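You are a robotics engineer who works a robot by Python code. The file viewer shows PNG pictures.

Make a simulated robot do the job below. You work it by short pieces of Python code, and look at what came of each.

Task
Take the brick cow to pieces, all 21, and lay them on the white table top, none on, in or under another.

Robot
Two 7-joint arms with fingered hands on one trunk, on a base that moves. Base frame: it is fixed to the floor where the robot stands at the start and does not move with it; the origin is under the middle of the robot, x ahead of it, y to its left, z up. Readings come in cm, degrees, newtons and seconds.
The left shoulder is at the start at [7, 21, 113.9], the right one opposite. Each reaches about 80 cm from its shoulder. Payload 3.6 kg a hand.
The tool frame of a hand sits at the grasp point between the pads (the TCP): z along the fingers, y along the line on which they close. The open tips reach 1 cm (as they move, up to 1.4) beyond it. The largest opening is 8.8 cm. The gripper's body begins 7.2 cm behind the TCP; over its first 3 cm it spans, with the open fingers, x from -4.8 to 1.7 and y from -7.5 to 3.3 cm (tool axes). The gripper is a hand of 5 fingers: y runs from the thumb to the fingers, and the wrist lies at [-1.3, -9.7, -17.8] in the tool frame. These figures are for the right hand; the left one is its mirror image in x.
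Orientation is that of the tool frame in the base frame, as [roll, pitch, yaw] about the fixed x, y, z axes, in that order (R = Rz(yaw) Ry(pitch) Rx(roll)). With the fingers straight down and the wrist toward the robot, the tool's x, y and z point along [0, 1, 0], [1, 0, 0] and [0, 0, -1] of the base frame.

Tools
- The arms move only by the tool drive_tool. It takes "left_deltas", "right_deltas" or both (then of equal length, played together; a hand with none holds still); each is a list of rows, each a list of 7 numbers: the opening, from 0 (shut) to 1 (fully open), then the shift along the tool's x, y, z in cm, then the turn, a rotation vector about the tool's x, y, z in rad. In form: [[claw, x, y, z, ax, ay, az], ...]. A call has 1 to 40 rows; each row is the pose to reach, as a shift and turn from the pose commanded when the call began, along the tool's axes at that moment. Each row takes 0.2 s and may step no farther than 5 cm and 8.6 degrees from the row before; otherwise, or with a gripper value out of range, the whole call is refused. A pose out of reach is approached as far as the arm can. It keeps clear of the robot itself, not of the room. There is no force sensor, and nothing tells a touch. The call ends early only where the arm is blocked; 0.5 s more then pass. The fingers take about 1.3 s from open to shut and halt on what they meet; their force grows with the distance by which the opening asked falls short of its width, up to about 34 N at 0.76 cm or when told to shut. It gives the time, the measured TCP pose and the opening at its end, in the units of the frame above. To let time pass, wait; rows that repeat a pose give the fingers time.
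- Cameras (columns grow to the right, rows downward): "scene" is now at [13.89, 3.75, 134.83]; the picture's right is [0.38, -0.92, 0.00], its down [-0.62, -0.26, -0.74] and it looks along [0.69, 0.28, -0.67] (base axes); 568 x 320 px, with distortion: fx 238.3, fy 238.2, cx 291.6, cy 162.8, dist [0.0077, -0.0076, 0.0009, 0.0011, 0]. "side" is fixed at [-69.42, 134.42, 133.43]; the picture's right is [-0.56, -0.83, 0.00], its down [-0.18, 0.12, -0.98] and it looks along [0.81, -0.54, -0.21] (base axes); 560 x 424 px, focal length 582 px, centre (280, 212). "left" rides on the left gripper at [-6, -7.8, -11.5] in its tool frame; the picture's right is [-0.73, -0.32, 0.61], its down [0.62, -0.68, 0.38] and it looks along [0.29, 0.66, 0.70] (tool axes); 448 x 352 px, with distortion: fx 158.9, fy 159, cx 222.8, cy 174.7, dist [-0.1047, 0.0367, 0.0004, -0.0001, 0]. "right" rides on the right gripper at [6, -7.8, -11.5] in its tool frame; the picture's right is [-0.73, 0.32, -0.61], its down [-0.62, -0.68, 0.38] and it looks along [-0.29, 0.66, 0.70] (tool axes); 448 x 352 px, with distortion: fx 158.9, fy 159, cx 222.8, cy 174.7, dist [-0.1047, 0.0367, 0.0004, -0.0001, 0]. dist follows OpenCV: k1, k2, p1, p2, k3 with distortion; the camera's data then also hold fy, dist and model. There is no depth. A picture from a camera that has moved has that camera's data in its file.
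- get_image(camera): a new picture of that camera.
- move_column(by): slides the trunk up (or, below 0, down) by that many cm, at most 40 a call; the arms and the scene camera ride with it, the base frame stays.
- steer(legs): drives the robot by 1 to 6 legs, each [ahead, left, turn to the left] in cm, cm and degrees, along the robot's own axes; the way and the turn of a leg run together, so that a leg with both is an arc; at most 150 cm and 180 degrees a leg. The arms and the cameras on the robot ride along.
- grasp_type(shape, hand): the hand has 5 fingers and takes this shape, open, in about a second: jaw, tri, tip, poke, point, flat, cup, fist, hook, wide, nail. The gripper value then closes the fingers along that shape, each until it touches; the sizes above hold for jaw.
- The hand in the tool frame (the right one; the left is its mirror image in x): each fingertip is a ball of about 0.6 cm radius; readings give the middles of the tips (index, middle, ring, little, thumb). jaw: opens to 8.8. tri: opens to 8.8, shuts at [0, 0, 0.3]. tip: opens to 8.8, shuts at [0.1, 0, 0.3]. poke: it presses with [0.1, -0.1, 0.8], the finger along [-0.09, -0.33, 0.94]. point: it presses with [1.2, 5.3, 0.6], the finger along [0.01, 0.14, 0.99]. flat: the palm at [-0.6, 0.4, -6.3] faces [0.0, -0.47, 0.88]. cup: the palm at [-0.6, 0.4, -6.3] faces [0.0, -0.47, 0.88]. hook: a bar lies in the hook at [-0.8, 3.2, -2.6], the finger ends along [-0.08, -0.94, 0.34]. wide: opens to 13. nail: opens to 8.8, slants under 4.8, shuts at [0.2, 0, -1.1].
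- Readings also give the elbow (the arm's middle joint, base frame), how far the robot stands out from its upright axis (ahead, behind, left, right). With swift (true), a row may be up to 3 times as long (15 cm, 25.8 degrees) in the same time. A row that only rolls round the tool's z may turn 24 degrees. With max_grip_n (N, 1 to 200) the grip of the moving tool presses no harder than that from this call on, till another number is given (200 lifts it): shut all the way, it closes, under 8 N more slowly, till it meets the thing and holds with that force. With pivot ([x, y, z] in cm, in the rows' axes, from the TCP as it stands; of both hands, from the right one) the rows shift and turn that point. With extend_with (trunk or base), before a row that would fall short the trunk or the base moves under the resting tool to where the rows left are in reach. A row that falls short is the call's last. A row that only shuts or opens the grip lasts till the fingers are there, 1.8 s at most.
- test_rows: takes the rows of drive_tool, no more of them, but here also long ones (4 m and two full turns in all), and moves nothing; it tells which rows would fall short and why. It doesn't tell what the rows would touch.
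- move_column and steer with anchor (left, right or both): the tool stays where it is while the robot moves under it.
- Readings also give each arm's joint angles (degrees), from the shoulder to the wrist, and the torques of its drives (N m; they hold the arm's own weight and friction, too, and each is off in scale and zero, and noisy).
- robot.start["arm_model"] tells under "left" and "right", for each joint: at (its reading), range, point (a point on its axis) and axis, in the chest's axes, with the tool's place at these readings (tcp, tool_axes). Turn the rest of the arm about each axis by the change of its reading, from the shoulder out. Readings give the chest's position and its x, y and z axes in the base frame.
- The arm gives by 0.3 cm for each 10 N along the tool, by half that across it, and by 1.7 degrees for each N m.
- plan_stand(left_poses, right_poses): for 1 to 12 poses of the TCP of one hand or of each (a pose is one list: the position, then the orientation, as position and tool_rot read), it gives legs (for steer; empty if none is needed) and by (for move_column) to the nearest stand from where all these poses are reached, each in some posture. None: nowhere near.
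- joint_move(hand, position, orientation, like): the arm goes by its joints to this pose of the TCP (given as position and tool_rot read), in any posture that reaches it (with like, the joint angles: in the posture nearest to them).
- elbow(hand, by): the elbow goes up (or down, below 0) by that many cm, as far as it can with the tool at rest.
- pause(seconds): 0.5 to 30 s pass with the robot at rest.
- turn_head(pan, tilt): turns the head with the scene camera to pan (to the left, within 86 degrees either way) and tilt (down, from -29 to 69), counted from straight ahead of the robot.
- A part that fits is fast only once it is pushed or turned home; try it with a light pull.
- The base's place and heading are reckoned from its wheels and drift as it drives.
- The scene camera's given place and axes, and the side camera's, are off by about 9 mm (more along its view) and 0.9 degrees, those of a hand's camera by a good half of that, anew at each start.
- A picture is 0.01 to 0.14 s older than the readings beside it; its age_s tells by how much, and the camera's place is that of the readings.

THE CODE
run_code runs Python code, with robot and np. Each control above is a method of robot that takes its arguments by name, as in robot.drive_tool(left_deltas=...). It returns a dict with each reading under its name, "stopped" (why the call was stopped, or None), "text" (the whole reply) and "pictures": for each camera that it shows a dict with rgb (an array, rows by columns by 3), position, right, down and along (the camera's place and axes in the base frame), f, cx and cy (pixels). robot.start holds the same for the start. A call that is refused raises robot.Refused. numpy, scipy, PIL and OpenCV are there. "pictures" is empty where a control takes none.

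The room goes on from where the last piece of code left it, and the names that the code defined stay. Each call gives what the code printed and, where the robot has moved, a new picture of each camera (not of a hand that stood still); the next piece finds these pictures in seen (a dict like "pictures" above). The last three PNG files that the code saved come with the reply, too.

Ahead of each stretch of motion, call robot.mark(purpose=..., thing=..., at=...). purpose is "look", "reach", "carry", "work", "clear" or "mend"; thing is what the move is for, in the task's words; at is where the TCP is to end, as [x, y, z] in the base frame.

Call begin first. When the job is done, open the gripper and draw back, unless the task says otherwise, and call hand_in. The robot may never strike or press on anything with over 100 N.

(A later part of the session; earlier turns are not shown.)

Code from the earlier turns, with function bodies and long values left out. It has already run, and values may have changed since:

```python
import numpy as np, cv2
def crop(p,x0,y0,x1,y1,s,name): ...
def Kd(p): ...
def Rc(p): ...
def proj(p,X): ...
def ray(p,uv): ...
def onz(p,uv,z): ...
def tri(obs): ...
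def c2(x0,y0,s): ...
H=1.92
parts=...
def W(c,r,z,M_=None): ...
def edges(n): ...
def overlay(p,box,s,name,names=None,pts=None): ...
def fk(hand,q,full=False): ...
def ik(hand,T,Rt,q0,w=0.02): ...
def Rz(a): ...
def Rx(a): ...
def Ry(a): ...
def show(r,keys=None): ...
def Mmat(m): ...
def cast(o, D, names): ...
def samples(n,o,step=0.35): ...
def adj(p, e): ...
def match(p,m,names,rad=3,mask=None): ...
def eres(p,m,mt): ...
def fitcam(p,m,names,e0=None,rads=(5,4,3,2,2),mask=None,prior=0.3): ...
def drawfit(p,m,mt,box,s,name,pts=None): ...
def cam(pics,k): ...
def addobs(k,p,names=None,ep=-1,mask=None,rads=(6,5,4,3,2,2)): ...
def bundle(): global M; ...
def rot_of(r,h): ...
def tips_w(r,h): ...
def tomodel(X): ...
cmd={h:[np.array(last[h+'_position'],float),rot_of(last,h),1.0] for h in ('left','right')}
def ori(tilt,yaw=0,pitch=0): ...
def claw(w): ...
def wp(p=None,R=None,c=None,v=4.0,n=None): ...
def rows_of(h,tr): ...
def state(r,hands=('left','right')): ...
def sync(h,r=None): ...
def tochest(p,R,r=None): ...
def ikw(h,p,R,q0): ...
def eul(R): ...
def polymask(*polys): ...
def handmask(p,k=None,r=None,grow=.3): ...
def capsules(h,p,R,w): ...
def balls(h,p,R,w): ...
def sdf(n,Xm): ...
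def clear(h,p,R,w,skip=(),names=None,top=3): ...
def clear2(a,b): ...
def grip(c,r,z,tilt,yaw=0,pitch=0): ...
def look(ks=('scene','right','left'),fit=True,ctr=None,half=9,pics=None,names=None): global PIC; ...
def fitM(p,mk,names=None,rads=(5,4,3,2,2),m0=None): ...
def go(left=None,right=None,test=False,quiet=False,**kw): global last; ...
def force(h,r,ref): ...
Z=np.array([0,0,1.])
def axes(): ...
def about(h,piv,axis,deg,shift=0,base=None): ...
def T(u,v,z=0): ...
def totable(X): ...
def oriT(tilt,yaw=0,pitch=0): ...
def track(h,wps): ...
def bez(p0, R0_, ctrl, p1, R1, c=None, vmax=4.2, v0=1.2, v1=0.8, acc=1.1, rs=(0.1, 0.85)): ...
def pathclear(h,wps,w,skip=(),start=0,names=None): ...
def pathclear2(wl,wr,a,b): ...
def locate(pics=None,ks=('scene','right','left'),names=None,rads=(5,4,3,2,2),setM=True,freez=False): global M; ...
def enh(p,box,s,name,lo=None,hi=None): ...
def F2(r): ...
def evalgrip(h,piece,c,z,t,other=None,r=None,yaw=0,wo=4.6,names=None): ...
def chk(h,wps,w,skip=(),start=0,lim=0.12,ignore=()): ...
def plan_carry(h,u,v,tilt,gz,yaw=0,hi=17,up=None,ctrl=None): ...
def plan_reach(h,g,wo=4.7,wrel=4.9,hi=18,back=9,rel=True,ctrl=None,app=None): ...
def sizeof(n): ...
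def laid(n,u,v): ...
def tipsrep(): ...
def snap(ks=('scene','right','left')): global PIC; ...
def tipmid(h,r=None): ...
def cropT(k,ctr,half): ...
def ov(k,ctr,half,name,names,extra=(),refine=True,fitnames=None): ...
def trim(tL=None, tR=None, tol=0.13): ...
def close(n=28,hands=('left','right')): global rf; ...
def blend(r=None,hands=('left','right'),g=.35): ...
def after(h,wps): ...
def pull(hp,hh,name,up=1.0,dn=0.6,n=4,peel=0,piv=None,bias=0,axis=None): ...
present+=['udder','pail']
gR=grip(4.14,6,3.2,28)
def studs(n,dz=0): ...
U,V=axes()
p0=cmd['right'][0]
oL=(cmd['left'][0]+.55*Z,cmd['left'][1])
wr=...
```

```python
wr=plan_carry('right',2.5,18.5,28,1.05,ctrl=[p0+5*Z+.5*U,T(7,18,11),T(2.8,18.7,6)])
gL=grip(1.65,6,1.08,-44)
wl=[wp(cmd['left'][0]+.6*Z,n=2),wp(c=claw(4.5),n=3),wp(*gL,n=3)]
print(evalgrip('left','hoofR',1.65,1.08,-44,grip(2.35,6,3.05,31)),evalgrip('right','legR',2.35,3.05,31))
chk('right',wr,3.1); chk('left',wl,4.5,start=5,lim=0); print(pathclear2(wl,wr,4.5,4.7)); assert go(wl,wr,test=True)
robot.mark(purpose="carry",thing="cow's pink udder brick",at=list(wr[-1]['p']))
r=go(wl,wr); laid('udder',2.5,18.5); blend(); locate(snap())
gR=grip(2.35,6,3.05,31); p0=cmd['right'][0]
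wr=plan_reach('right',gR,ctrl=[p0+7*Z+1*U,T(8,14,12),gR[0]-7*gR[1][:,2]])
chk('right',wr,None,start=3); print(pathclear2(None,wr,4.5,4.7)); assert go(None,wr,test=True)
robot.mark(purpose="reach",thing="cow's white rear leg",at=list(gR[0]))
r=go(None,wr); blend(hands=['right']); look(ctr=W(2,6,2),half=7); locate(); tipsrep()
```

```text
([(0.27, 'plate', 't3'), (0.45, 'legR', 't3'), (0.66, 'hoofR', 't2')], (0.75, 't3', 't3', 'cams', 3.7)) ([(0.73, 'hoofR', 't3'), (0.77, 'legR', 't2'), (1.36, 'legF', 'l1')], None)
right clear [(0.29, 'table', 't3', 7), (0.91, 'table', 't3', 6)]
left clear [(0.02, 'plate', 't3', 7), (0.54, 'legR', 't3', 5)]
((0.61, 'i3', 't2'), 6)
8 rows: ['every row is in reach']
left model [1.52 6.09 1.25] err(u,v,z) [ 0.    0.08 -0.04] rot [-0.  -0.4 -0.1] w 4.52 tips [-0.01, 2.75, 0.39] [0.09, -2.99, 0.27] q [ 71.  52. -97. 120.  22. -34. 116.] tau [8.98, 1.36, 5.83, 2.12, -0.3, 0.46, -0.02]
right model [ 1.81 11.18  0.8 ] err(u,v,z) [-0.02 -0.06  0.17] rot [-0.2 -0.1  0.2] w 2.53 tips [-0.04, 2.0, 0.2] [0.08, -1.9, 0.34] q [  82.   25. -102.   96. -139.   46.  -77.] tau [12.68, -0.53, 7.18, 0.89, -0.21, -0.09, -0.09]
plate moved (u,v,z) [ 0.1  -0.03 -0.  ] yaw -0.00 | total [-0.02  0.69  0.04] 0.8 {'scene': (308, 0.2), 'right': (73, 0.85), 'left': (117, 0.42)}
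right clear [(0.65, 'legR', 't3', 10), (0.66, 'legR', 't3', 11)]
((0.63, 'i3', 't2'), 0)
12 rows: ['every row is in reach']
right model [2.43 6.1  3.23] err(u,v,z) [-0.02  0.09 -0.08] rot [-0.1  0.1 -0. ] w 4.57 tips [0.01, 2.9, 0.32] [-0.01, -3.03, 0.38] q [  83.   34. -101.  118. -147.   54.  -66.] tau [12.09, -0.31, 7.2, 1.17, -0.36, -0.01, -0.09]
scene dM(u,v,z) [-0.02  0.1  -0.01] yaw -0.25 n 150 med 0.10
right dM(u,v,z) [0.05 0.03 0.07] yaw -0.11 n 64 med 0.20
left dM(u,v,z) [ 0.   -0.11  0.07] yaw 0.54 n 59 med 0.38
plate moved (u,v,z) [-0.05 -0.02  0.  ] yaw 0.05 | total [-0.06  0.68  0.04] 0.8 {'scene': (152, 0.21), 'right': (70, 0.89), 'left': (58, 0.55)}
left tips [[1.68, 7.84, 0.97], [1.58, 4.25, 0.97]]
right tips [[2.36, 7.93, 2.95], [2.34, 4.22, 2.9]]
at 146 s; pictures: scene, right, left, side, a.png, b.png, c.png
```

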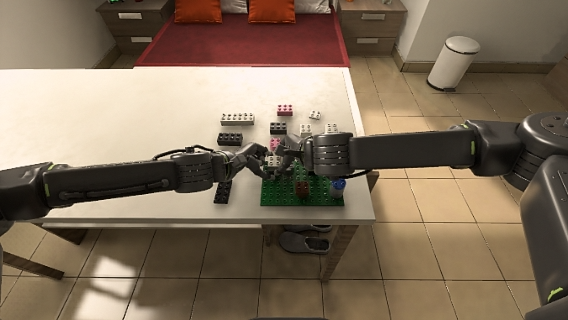

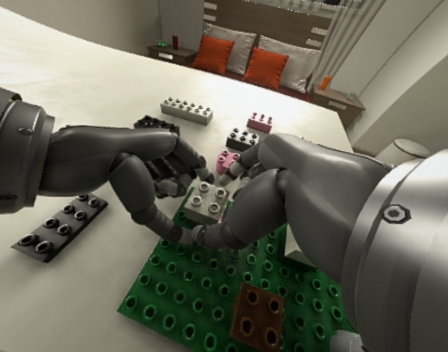

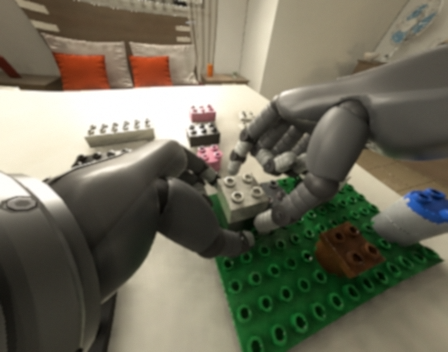

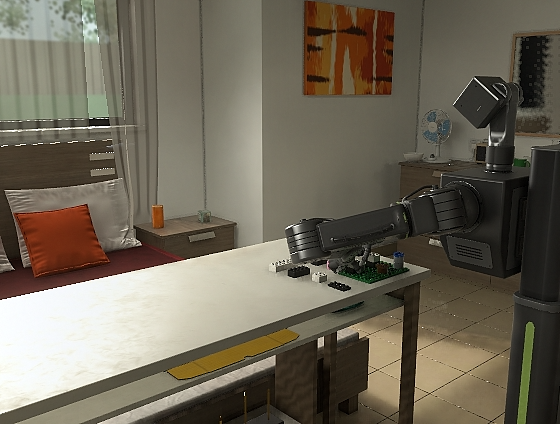

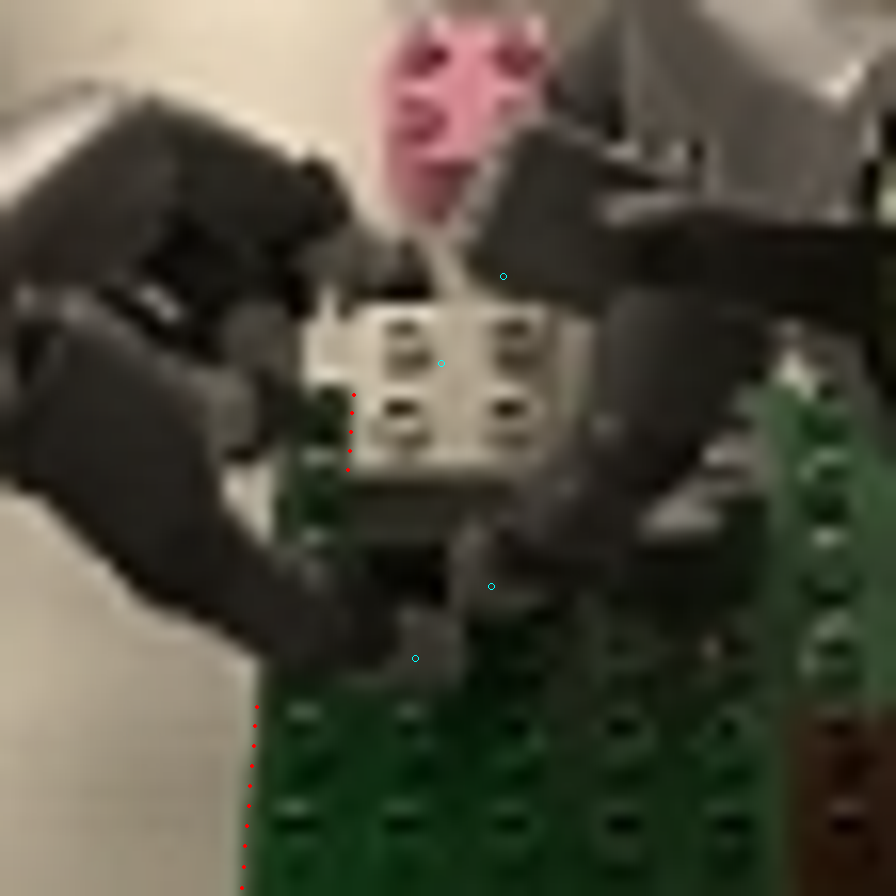

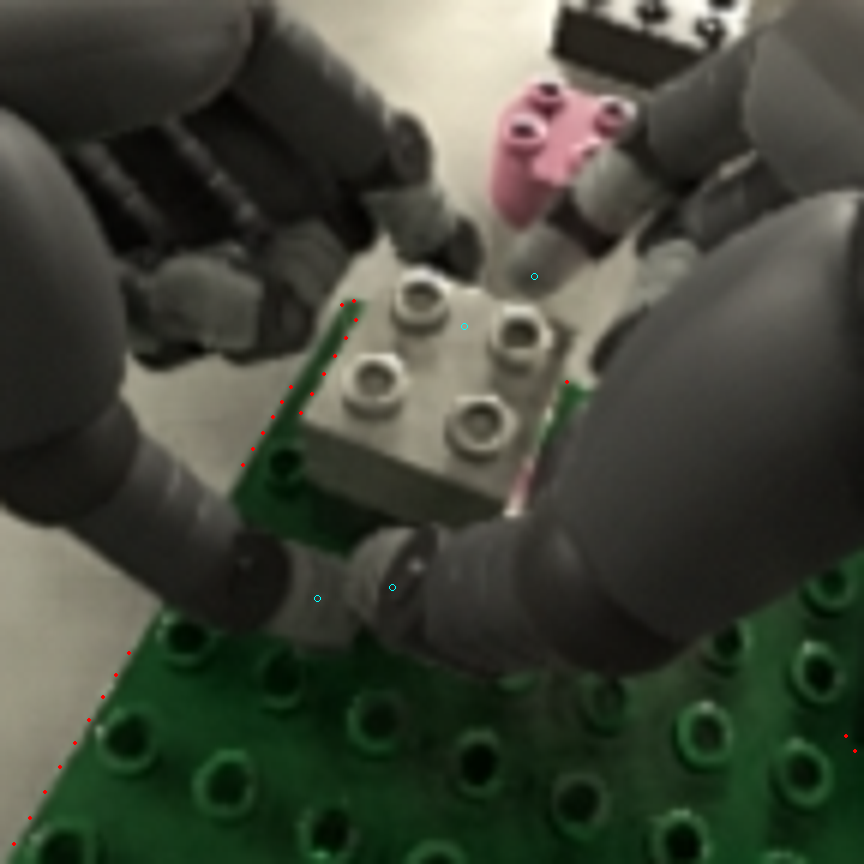

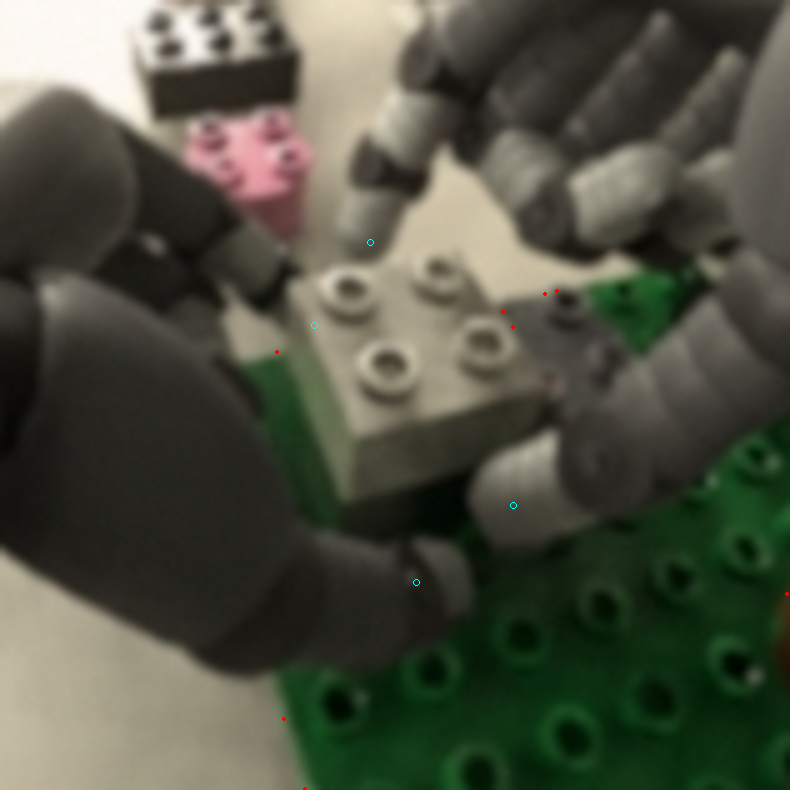

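```python
r=close(26)
r=pull('right','left',"peel the rear leg off its hoof",up=.9,dn=.7,n=5,peel=5,piv=W(2,5,1.92))
look(ctr=W(2,6,2),half=6); tipsrep()
```

```text
F L [-2.19  3.24 -4.06] R [ 2.83 -0.57  1.26]
left tips [[2.0, 7.15, 1.67], [1.68, 4.85, 1.26]]
right tips [[2.38, 7.17, 3.06], [2.47, 4.82, 3.13]]
left span 3.67
right span 3.77
left model [1.62 6.05 1.25] err(u,v,z) [ 0.21 -0.07  0.67] rot [ 0.6 -0.7 -0.3] w 2.17 tips [-0.12, 1.82, 0.33] [-0.15, -2.04, 0.22] q [ 70.  52. -97. 120.  22. -34. 116.] tau [4.21, 2.74, -0.21, -0.24, 0.53, -1.14, -0.37]
right model [2.5  5.97 4.38] err(u,v,z) [ 0.04 -0.05  0.06] rot [-0.2 -0.1  0. ] w 2.15 tips [0.03, 1.65, 0.34] [-0.13, -1.98, 0.25] q [  82.   35. -101.  121. -153.   57.  -64.] tau [11.2, 0.38, 7.15, 1.46, -0.4, -0.05, -0.06]
F L [ 1.18  0.12 13.4 ] R [ 0.14 -0.01  0.18]
scene dM(u,v,z) [ 0.01  0.08 -0.04] yaw -0.17 n 149 med 0.14
right dM(u,v,z) [ 0.25  0.06 -0.12] yaw 0.05 n 80 med 0.29
left dM(u,v,z) [ 0.12 -0.12  0.12] yaw 0.69 n 75 med 0.21
left tips [[1.82, 7.19, 1.12], [1.78, 4.77, 1.18]]
right tips [[2.37, 7.01, 4.25], [2.49, 4.75, 3.94]]
at 149 s; pictures: scene, right, left, side, a.png, b.png, c.png
```

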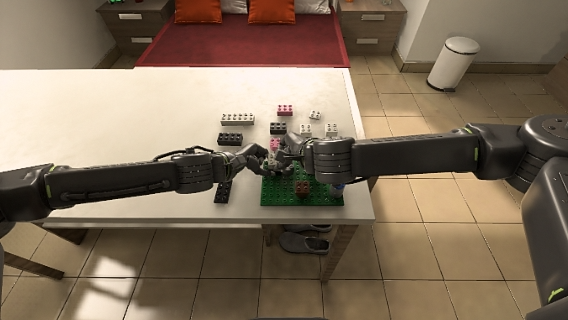

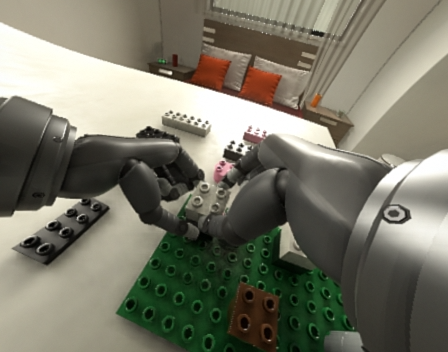

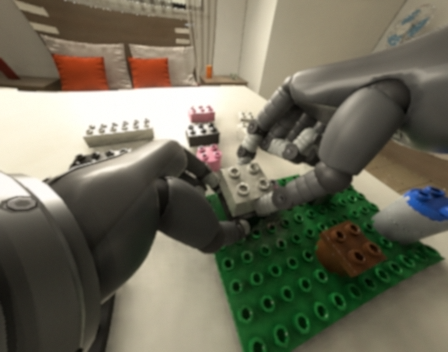

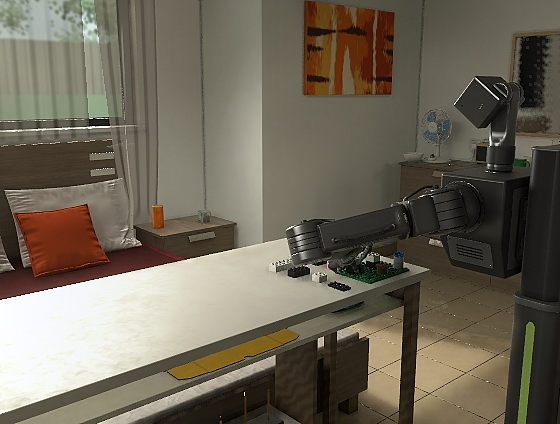

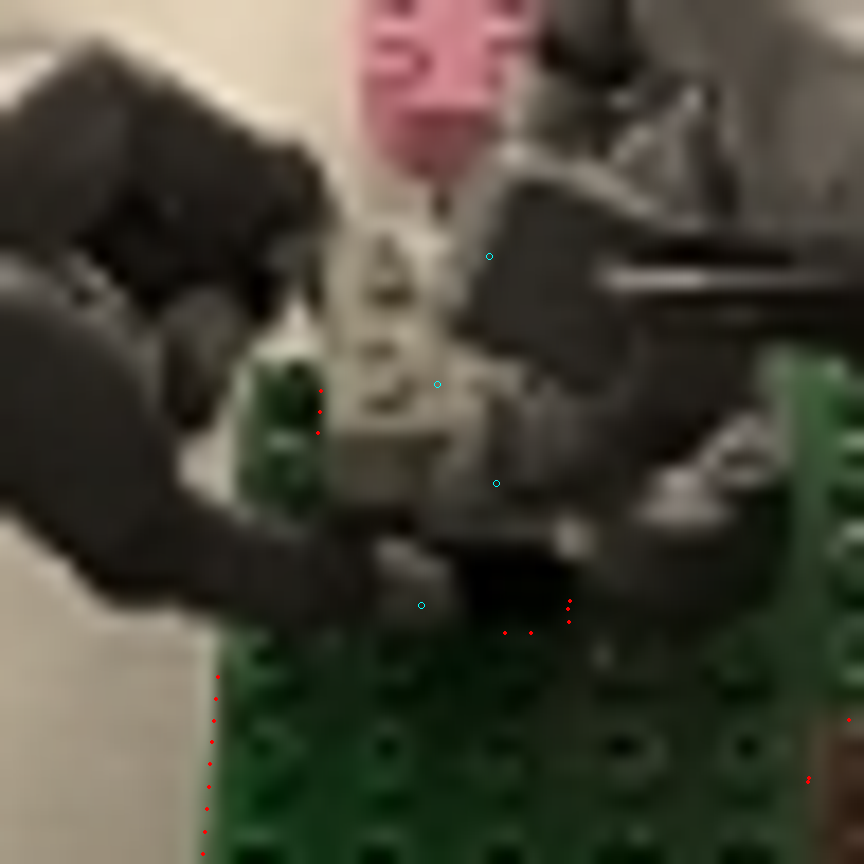

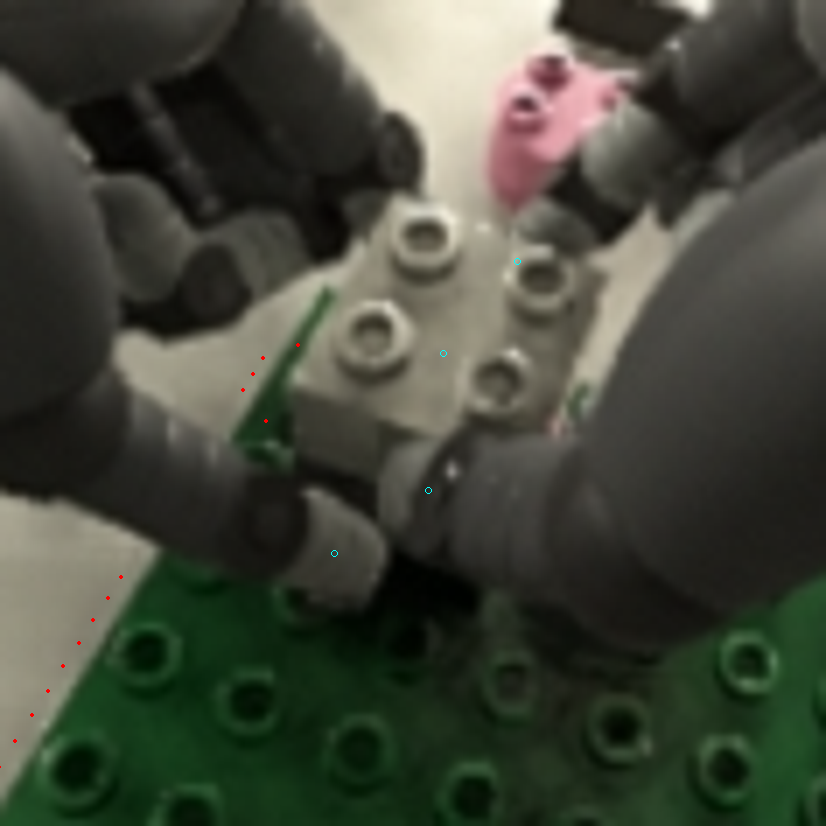

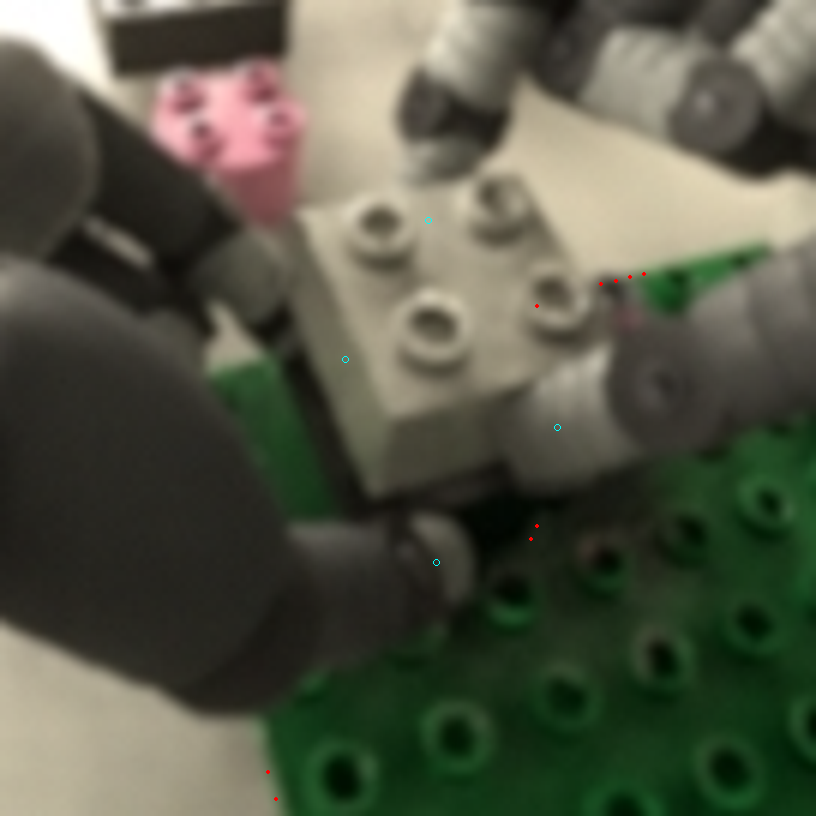

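```python
present.remove('legR'); locate(); U,V=axes(); p0=cmd['right'][0]
wr=plan_carry('right',9.2,18,31,1.12,ctrl=[p0+5*Z+1*U,T(9,16,10),T(9.2,18,5)])
chk('right',wr,3.1); print(pathclear2(None,wr,3.1,3.1)); assert go(None,wr,test=True)
robot.mark(purpose="carry",thing="cow's white rear leg",at=list(wr[-1]['p']))
r=go(None,wr,max_grip_n=14); laid('legR',8.6,18); blend(hands=['right'])
look(ks=('right','scene','left'),fit=False,ctr=T(9,18,1),half=7); locate()
gR=grip(8.2,6,2.92,43); p0=cmd['right'][0]
wr=plan_reach('right',gR,wo=4.5,wrel=4.7,ctrl=[p0+7*Z+1*U,T(16,13,12),gR[0]-4*gR[1][:,2]+3*Z+.3*V])
wl=[wp(cmd['left'][0]+.45*Z,n=3)]
chk('right',wr,None,start=3); assert go(wl,wr,test=True)
robot.mark(purpose="reach",thing="cow's white front leg (to hold the baseplate down)",at=list(gR[0]))
r=go(wl,wr); blend(hands=['right']); locate(snap()); tipsrep()
```

```text
plate moved (u,v,z) [ 0.08  0.   -0.  ] yaw 0.25 | total [0.03 0.68 0.04] 1.1 {'scene': (148, 0.26), 'right': (59, 0.85), 'left': (71, 0.53)}
right clear [(0.36, 'table', 't3', 7), (0.78, 'laid mid', 'i2', 7)]
((2.81, 't2', 't3'), 0)
8 rows: ['every row is in reach']
right model [ 6.03 10.88  0.81] err(u,v,z) [0.11 0.01 0.11] rot [ 0.  -0.  -0.1] w 2.35 tips [-0.17, 1.87, 0.27] [0.24, -2.02, 0.27] q [  83.   38. -103.  102. -138.   39.  -79.] tau [12.6, -0.14, 8.01, 1.26, -0.19, -0.22, -0.16]
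plate moved (u,v,z) [-0.01  0.02 -0.  ] yaw -0.08 | total [0.01 0.7  0.04] 1.0 {'scene': (310, 0.21), 'right': (77, 0.5), 'left': (120, 0.35)}
right clear [(0.52, 'legF', 't3', 9), (0.56, 'legF', 't3', 10)]
11 rows: ['every row is in reach']
left model [1.5  6.1  1.19] err(u,v,z) [0.08 0.02 0.15] rot [ 0.4 -0.4 -0.3] w 2.17 tips [-0.02, 1.65, 0.4] [-0.15, -2.04, 0.22] q [ 70.  52. -97. 120.  22. -34. 116.] tau [6.92, 2.51, 3.44, 1.0, 0.07, -0.33, -0.17]
right model [8.32 6.06 3.07] err(u,v,z) [-0.01  0.02 -0.07] rot [-0.1  0.1  0. ] w 4.5 tips [-0.05, 2.79, 0.35] [-0.11, -2.92, 0.3] q [  76.   56.  -99.  121. -148.   32.  -72.] tau [10.03, 0.44, 7.42, 2.0, -0.21, -0.19, -0.07]
plate moved (u,v,z) [-0.12 -0.02 -0.  ] yaw 0.29 | total [-0.09  0.68  0.04] 1.3 {'scene': (256, 0.25), 'right': (103, 0.62), 'left': (125, 0.8)}
left tips [[1.77, 7.17, 0.93], [1.72, 4.86, 1.12]]
right tips [[8.28, 7.8, 2.77], [8.31, 4.23, 2.78]]
at 154 s; pictures: scene, right, side, a.png, b.png, c.png
```

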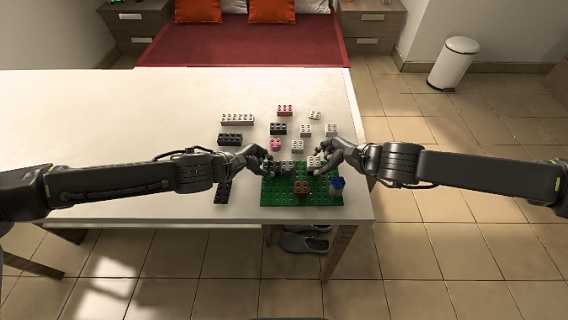

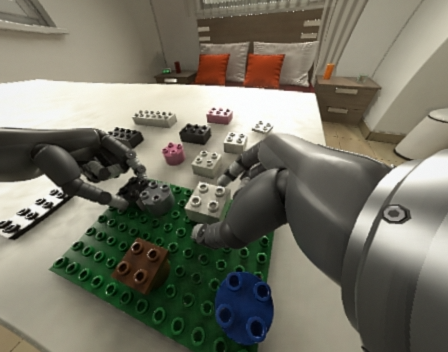

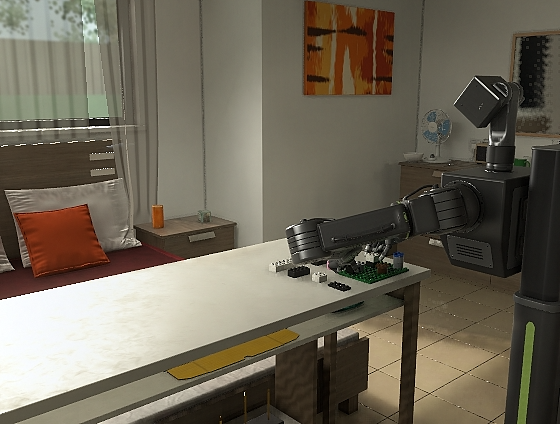

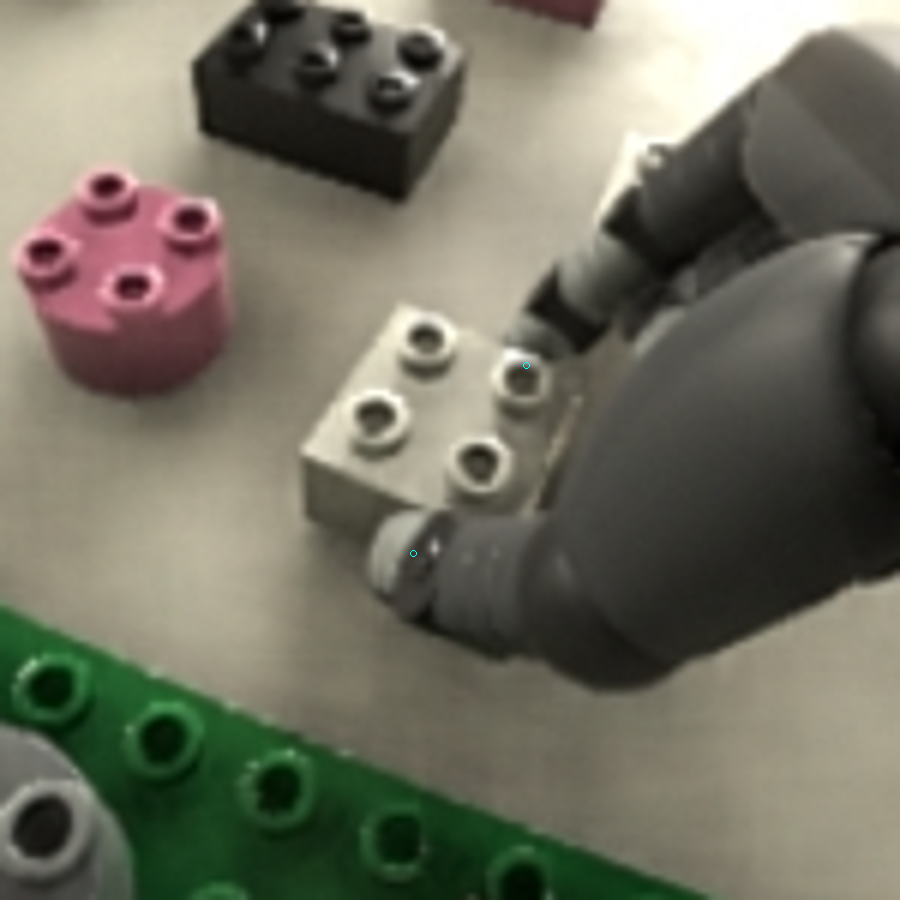

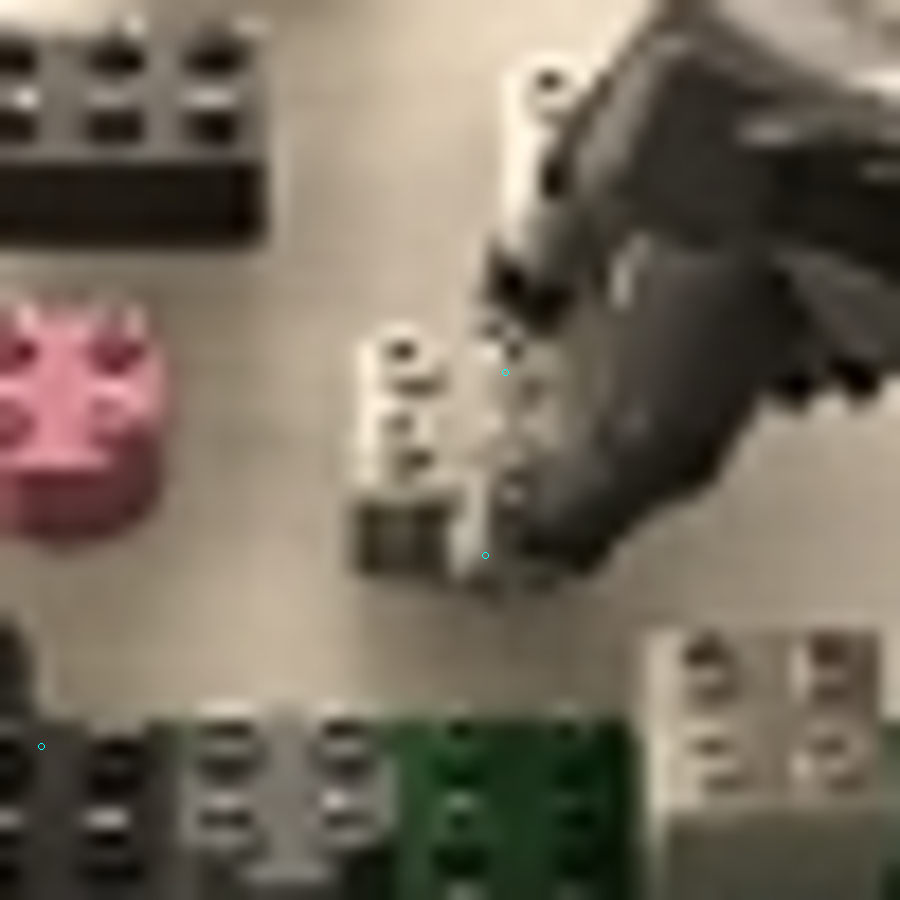

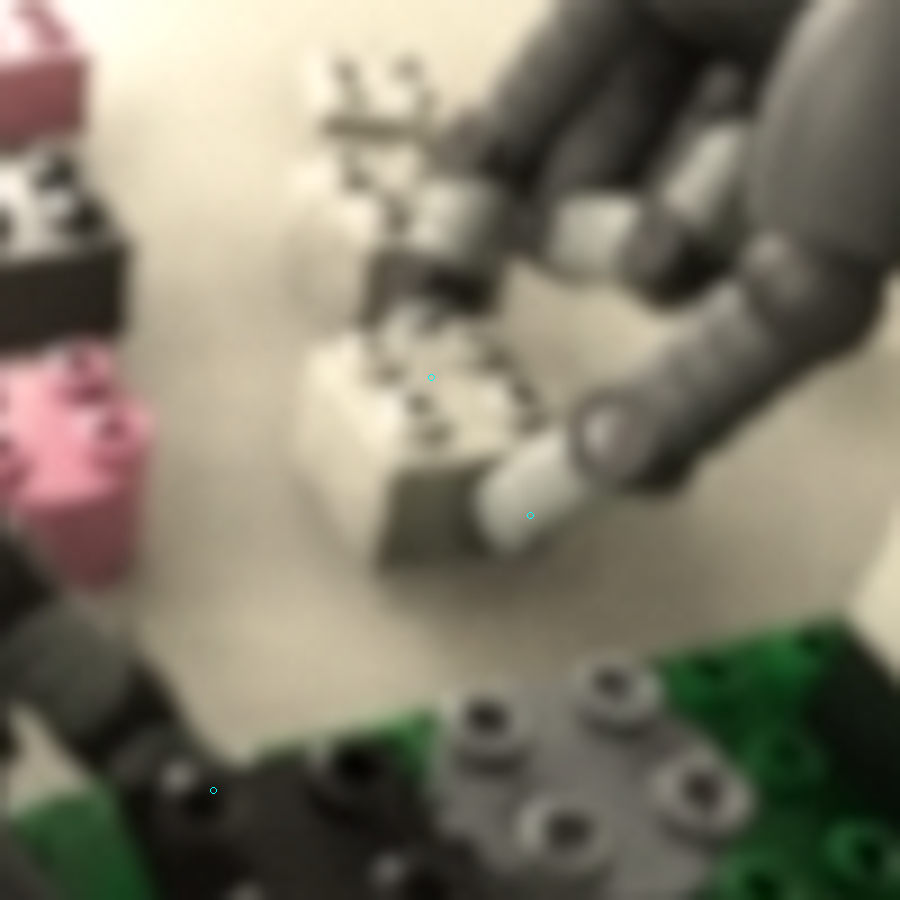

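```python
U,V=axes()
w_=[wp(*about('left',W(2,5,0),U,12,.7*Z),n=6)]; print(pathclear('left',w_,3.1,skip=['hoofR','plate'])); assert go(w_,test=True)
r=close(28)
r=pull('left','right',"peel the rear hoof off the baseplate",up=.7,dn=.95,n=6,peel=12,piv=W(2,5,0))
look(ctr=W(3,6,1),half=7); tipsrep()
```

```text
[((0.54, 'hoofR', 't2'), 0), ((0.64, 'hoofR', 't2'), 1)]
6 rows: ['every row is in reach']
F L [-0.32 -0.54  0.9 ] R [-1.36  1.89 -0.89]
left tips [[1.75, 7.28, 0.94], [1.71, 4.87, 1.12]]
right tips [[8.25, 7.19, 2.78], [8.3, 4.92, 2.91]]
left span 3.85
right span 3.62
left model [1.46 6.06 2.18] err(u,v,z) [-0.1   0.14  0.09] rot [-0.1 -0.3  0.1] w 2.51 tips [-0.01, 1.81, 0.38] [-0.14, -2.1, 0.16] q [ 61.  53. -90. 123.   3. -37. 120.] tau [8.31, 2.11, 5.81, 2.85, -0.39, 0.37, -0.04]
right model [8.43 6.1  2.85] err(u,v,z) [0.04 0.08 0.68] rot [0.4 0.4 0.5] w 2.29 tips [0.1, 1.77, 0.35] [0.34, -1.84, 0.19] q [  75.   56.  -99.  120. -149.   30.  -72.] tau [4.11, 1.56, -0.81, -0.69, 0.42, 1.79, -0.43]
F L [ 0.56  2.3  -6.76] R [-0.61  0.06 16.72]
scene dM(u,v,z) [-0.04  0.1   0.09] yaw -0.02 n 253 med 0.21
right dM(u,v,z) [-0.11  0.13  0.1 ] yaw -0.10 n 106 med 0.17
left dM(u,v,z) [-0.06 -0.09 -0.  ] yaw 0.62 n 126 med 0.36
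left tips [[1.63, 7.2, 2.29], [1.58, 4.78, 1.73]]
right tips [[8.23, 7.2, 2.67], [8.19, 4.95, 2.93]]
at 158 s; pictures: scene, right, left, side, a.png, b.png, c.png
```

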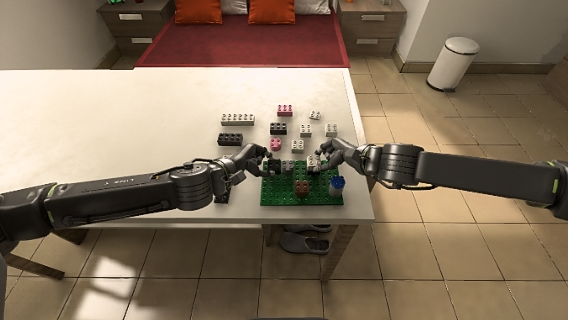

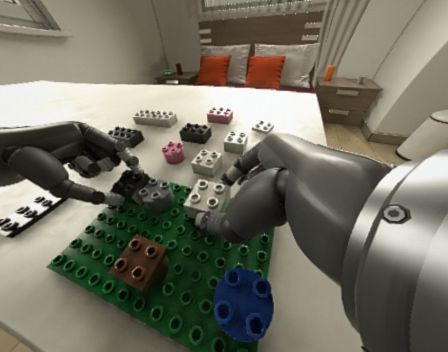

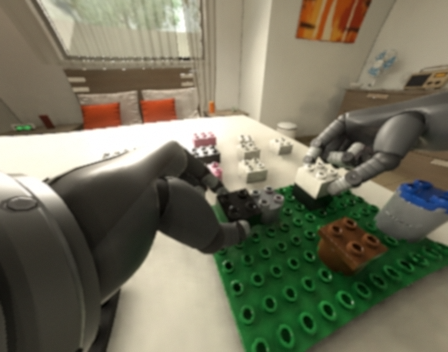

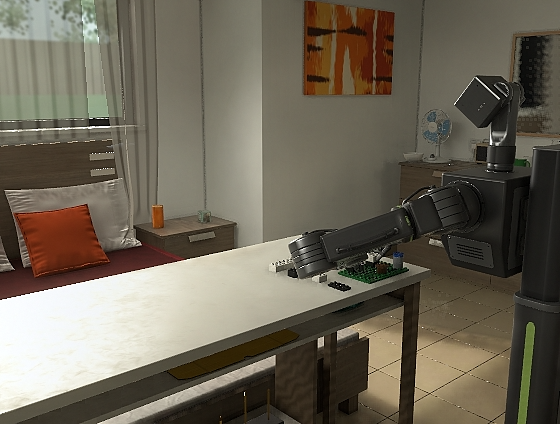

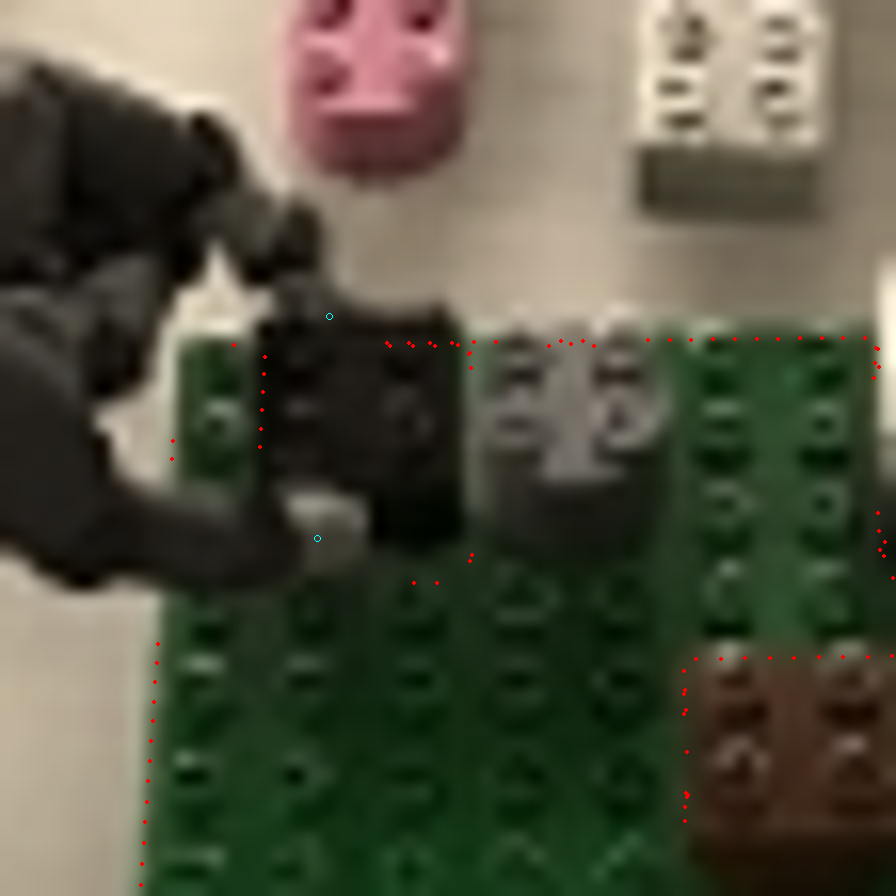

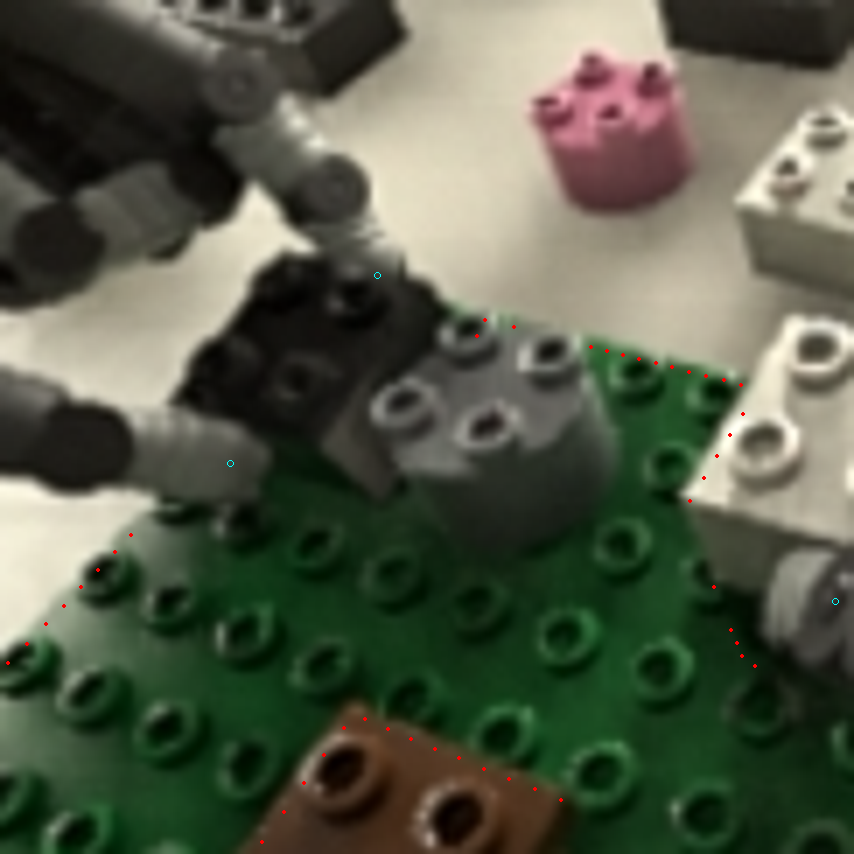

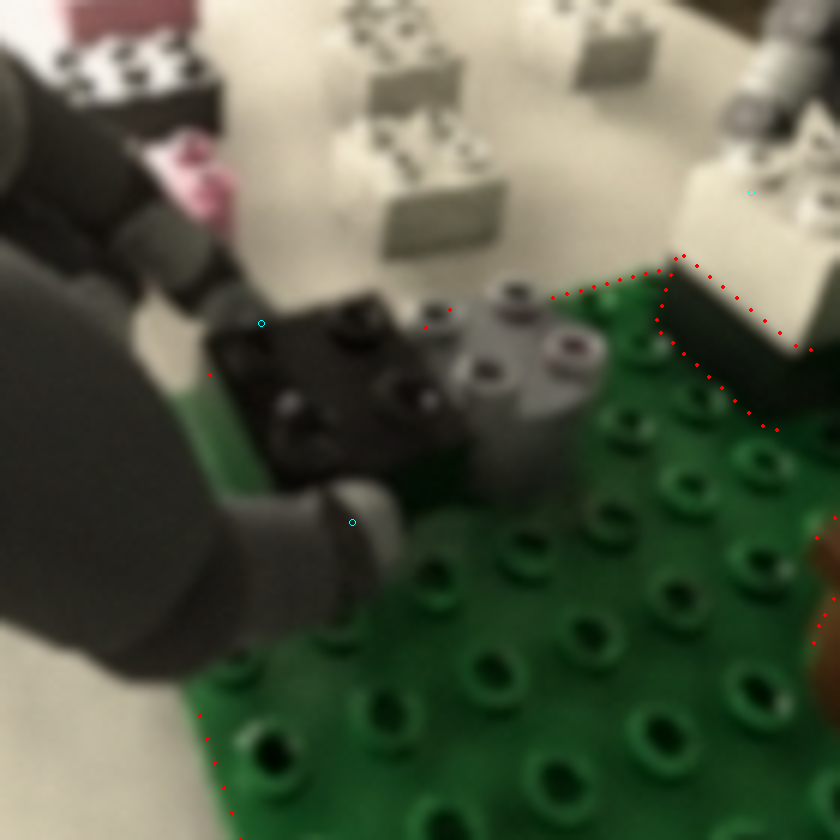

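```python
present.remove('hoofR'); locate(); U,V=axes()
def chain(h,w1,mk2):
    save=list(cmd[h]); cmd[h]=list(after(h,w1))
    try: w2=mk2()
    finally: cmd[h]=save
    return w1+w2
p0=cmd['left'][0]
wl=plan_carry('left',-16.8,12.5,-42,1.15,ctrl=[p0+5*Z-1*U,T(-8,11,11),T(-16.8,12.5,6)]); wr=[wp(cmd['right'][0]+.55*Z,n=3)]
def mk():
    g=grip(4.0,6,1.15,-30); p=cmd['left'][0]
    return plan_reach('left',g,ctrl=[p+7*Z,T(-4,10,12),g[0]-7*g[1][:,2]])
chk('left',wl,3.1); assert go(chain('left',wl,mk),wr,test=True)
robot.mark(purpose="carry",thing="cow's black rear hoof",at=list(wl[-1]['p']))
r=go(wl,None,max_grip_n=14); laid('hoofR',-16.3,12.5); blend(hands=['left'])
look(ks=('left','scene','right'),fit=False,ctr=T(-16.5,12.5,1),half=7); locate()
ov('right',W(4,6,1),5,'c.png',['pail'])
wl=mk(); chk('left',wl,None,start=3,lim=0); assert go(wl,wr,test=True)
robot.mark(purpose="reach",thing="grey round brick under the udder",at=list(wl[-1]['p']))
r=go(wl,wr); blend(hands=['left']); locate(snap()); tipsrep()
```

```text
plate moved (u,v,z) [-0.1   0.06  0.  ] yaw 0.09 | total [-0.19  0.74  0.04] 1.4 {'scene': (230, 0.29), 'right': (111, 0.83), 'left': (125, 0.47)}
left clear [(0.39, 'table', 't3', 9), (1.01, 'table', 't3', 8)]
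24 rows: ['every row is in reach']
left model [-10.34   7.79   0.75] err(u,v,z) [0.13 0.   0.05] rot [ 0.2 -0.4  0.2] w 2.52 tips [0.04, 1.84, 0.38] [-0.08, -2.22, 0.23] q [  88.   72. -116.  106.  106.  -11.   29.] tau [6.94, 0.15, 5.58, 0.48, 0.04, 0.47, -0.13]
plate moved (u,v,z) [0.11 0.05 0.  ] yaw -0.04 | total [-0.08  0.79  0.04] 1.3 {'scene': (276, 0.17), 'right': (93, 0.76), 'left': (91, 0.88)}
right [ 0.13  0.07  0.04 -0.05 -0.09 -0.08] 107
left clear [(0.09, 'plate', 't3', 13), (0.55, 'pail', 'm2', 13)]
14 rows: ['every row is in reach']
left model [4.01 6.08 1.41] err(u,v,z) [0.16 0.06 0.  ] rot [-0.1 -0.4  0.2] w 4.65 tips [-0.05, 2.89, 0.4] [0.02, -3.02, 0.3] q [  82.   38. -105.  119.   30.  -52.  116.] tau [10.31, 0.37, 6.11, 1.36, -0.4, 0.32, -0.03]
right model [8.51 5.95 2.89] err(u,v,z) [ 0.18 -0.04  0.18] rot [0.2 0.1 0.3] w 2.27 tips [0.01, 1.9, 0.25] [0.22, -1.76, 0.21] q [  74.   56.  -98.  121. -149.   31.  -72.] tau [6.98, 1.69, 3.45, 0.92, 0.16, 0.78, -0.26]
plate moved (u,v,z) [ 0.08 -0.04  0.  ] yaw -0.25 | total [-0.01  0.75  0.04] 1.1 {'scene': (231, 0.41), 'right': (74, 0.57), 'left': (124, 0.64)}
left tips [[4.1, 7.9, 1.09], [4.06, 4.21, 1.15]]
right tips [[8.34, 7.18, 2.72], [8.27, 4.89, 2.88]]
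at 164 s; pictures: scene, left, side, a.png, b.png, c.png
```

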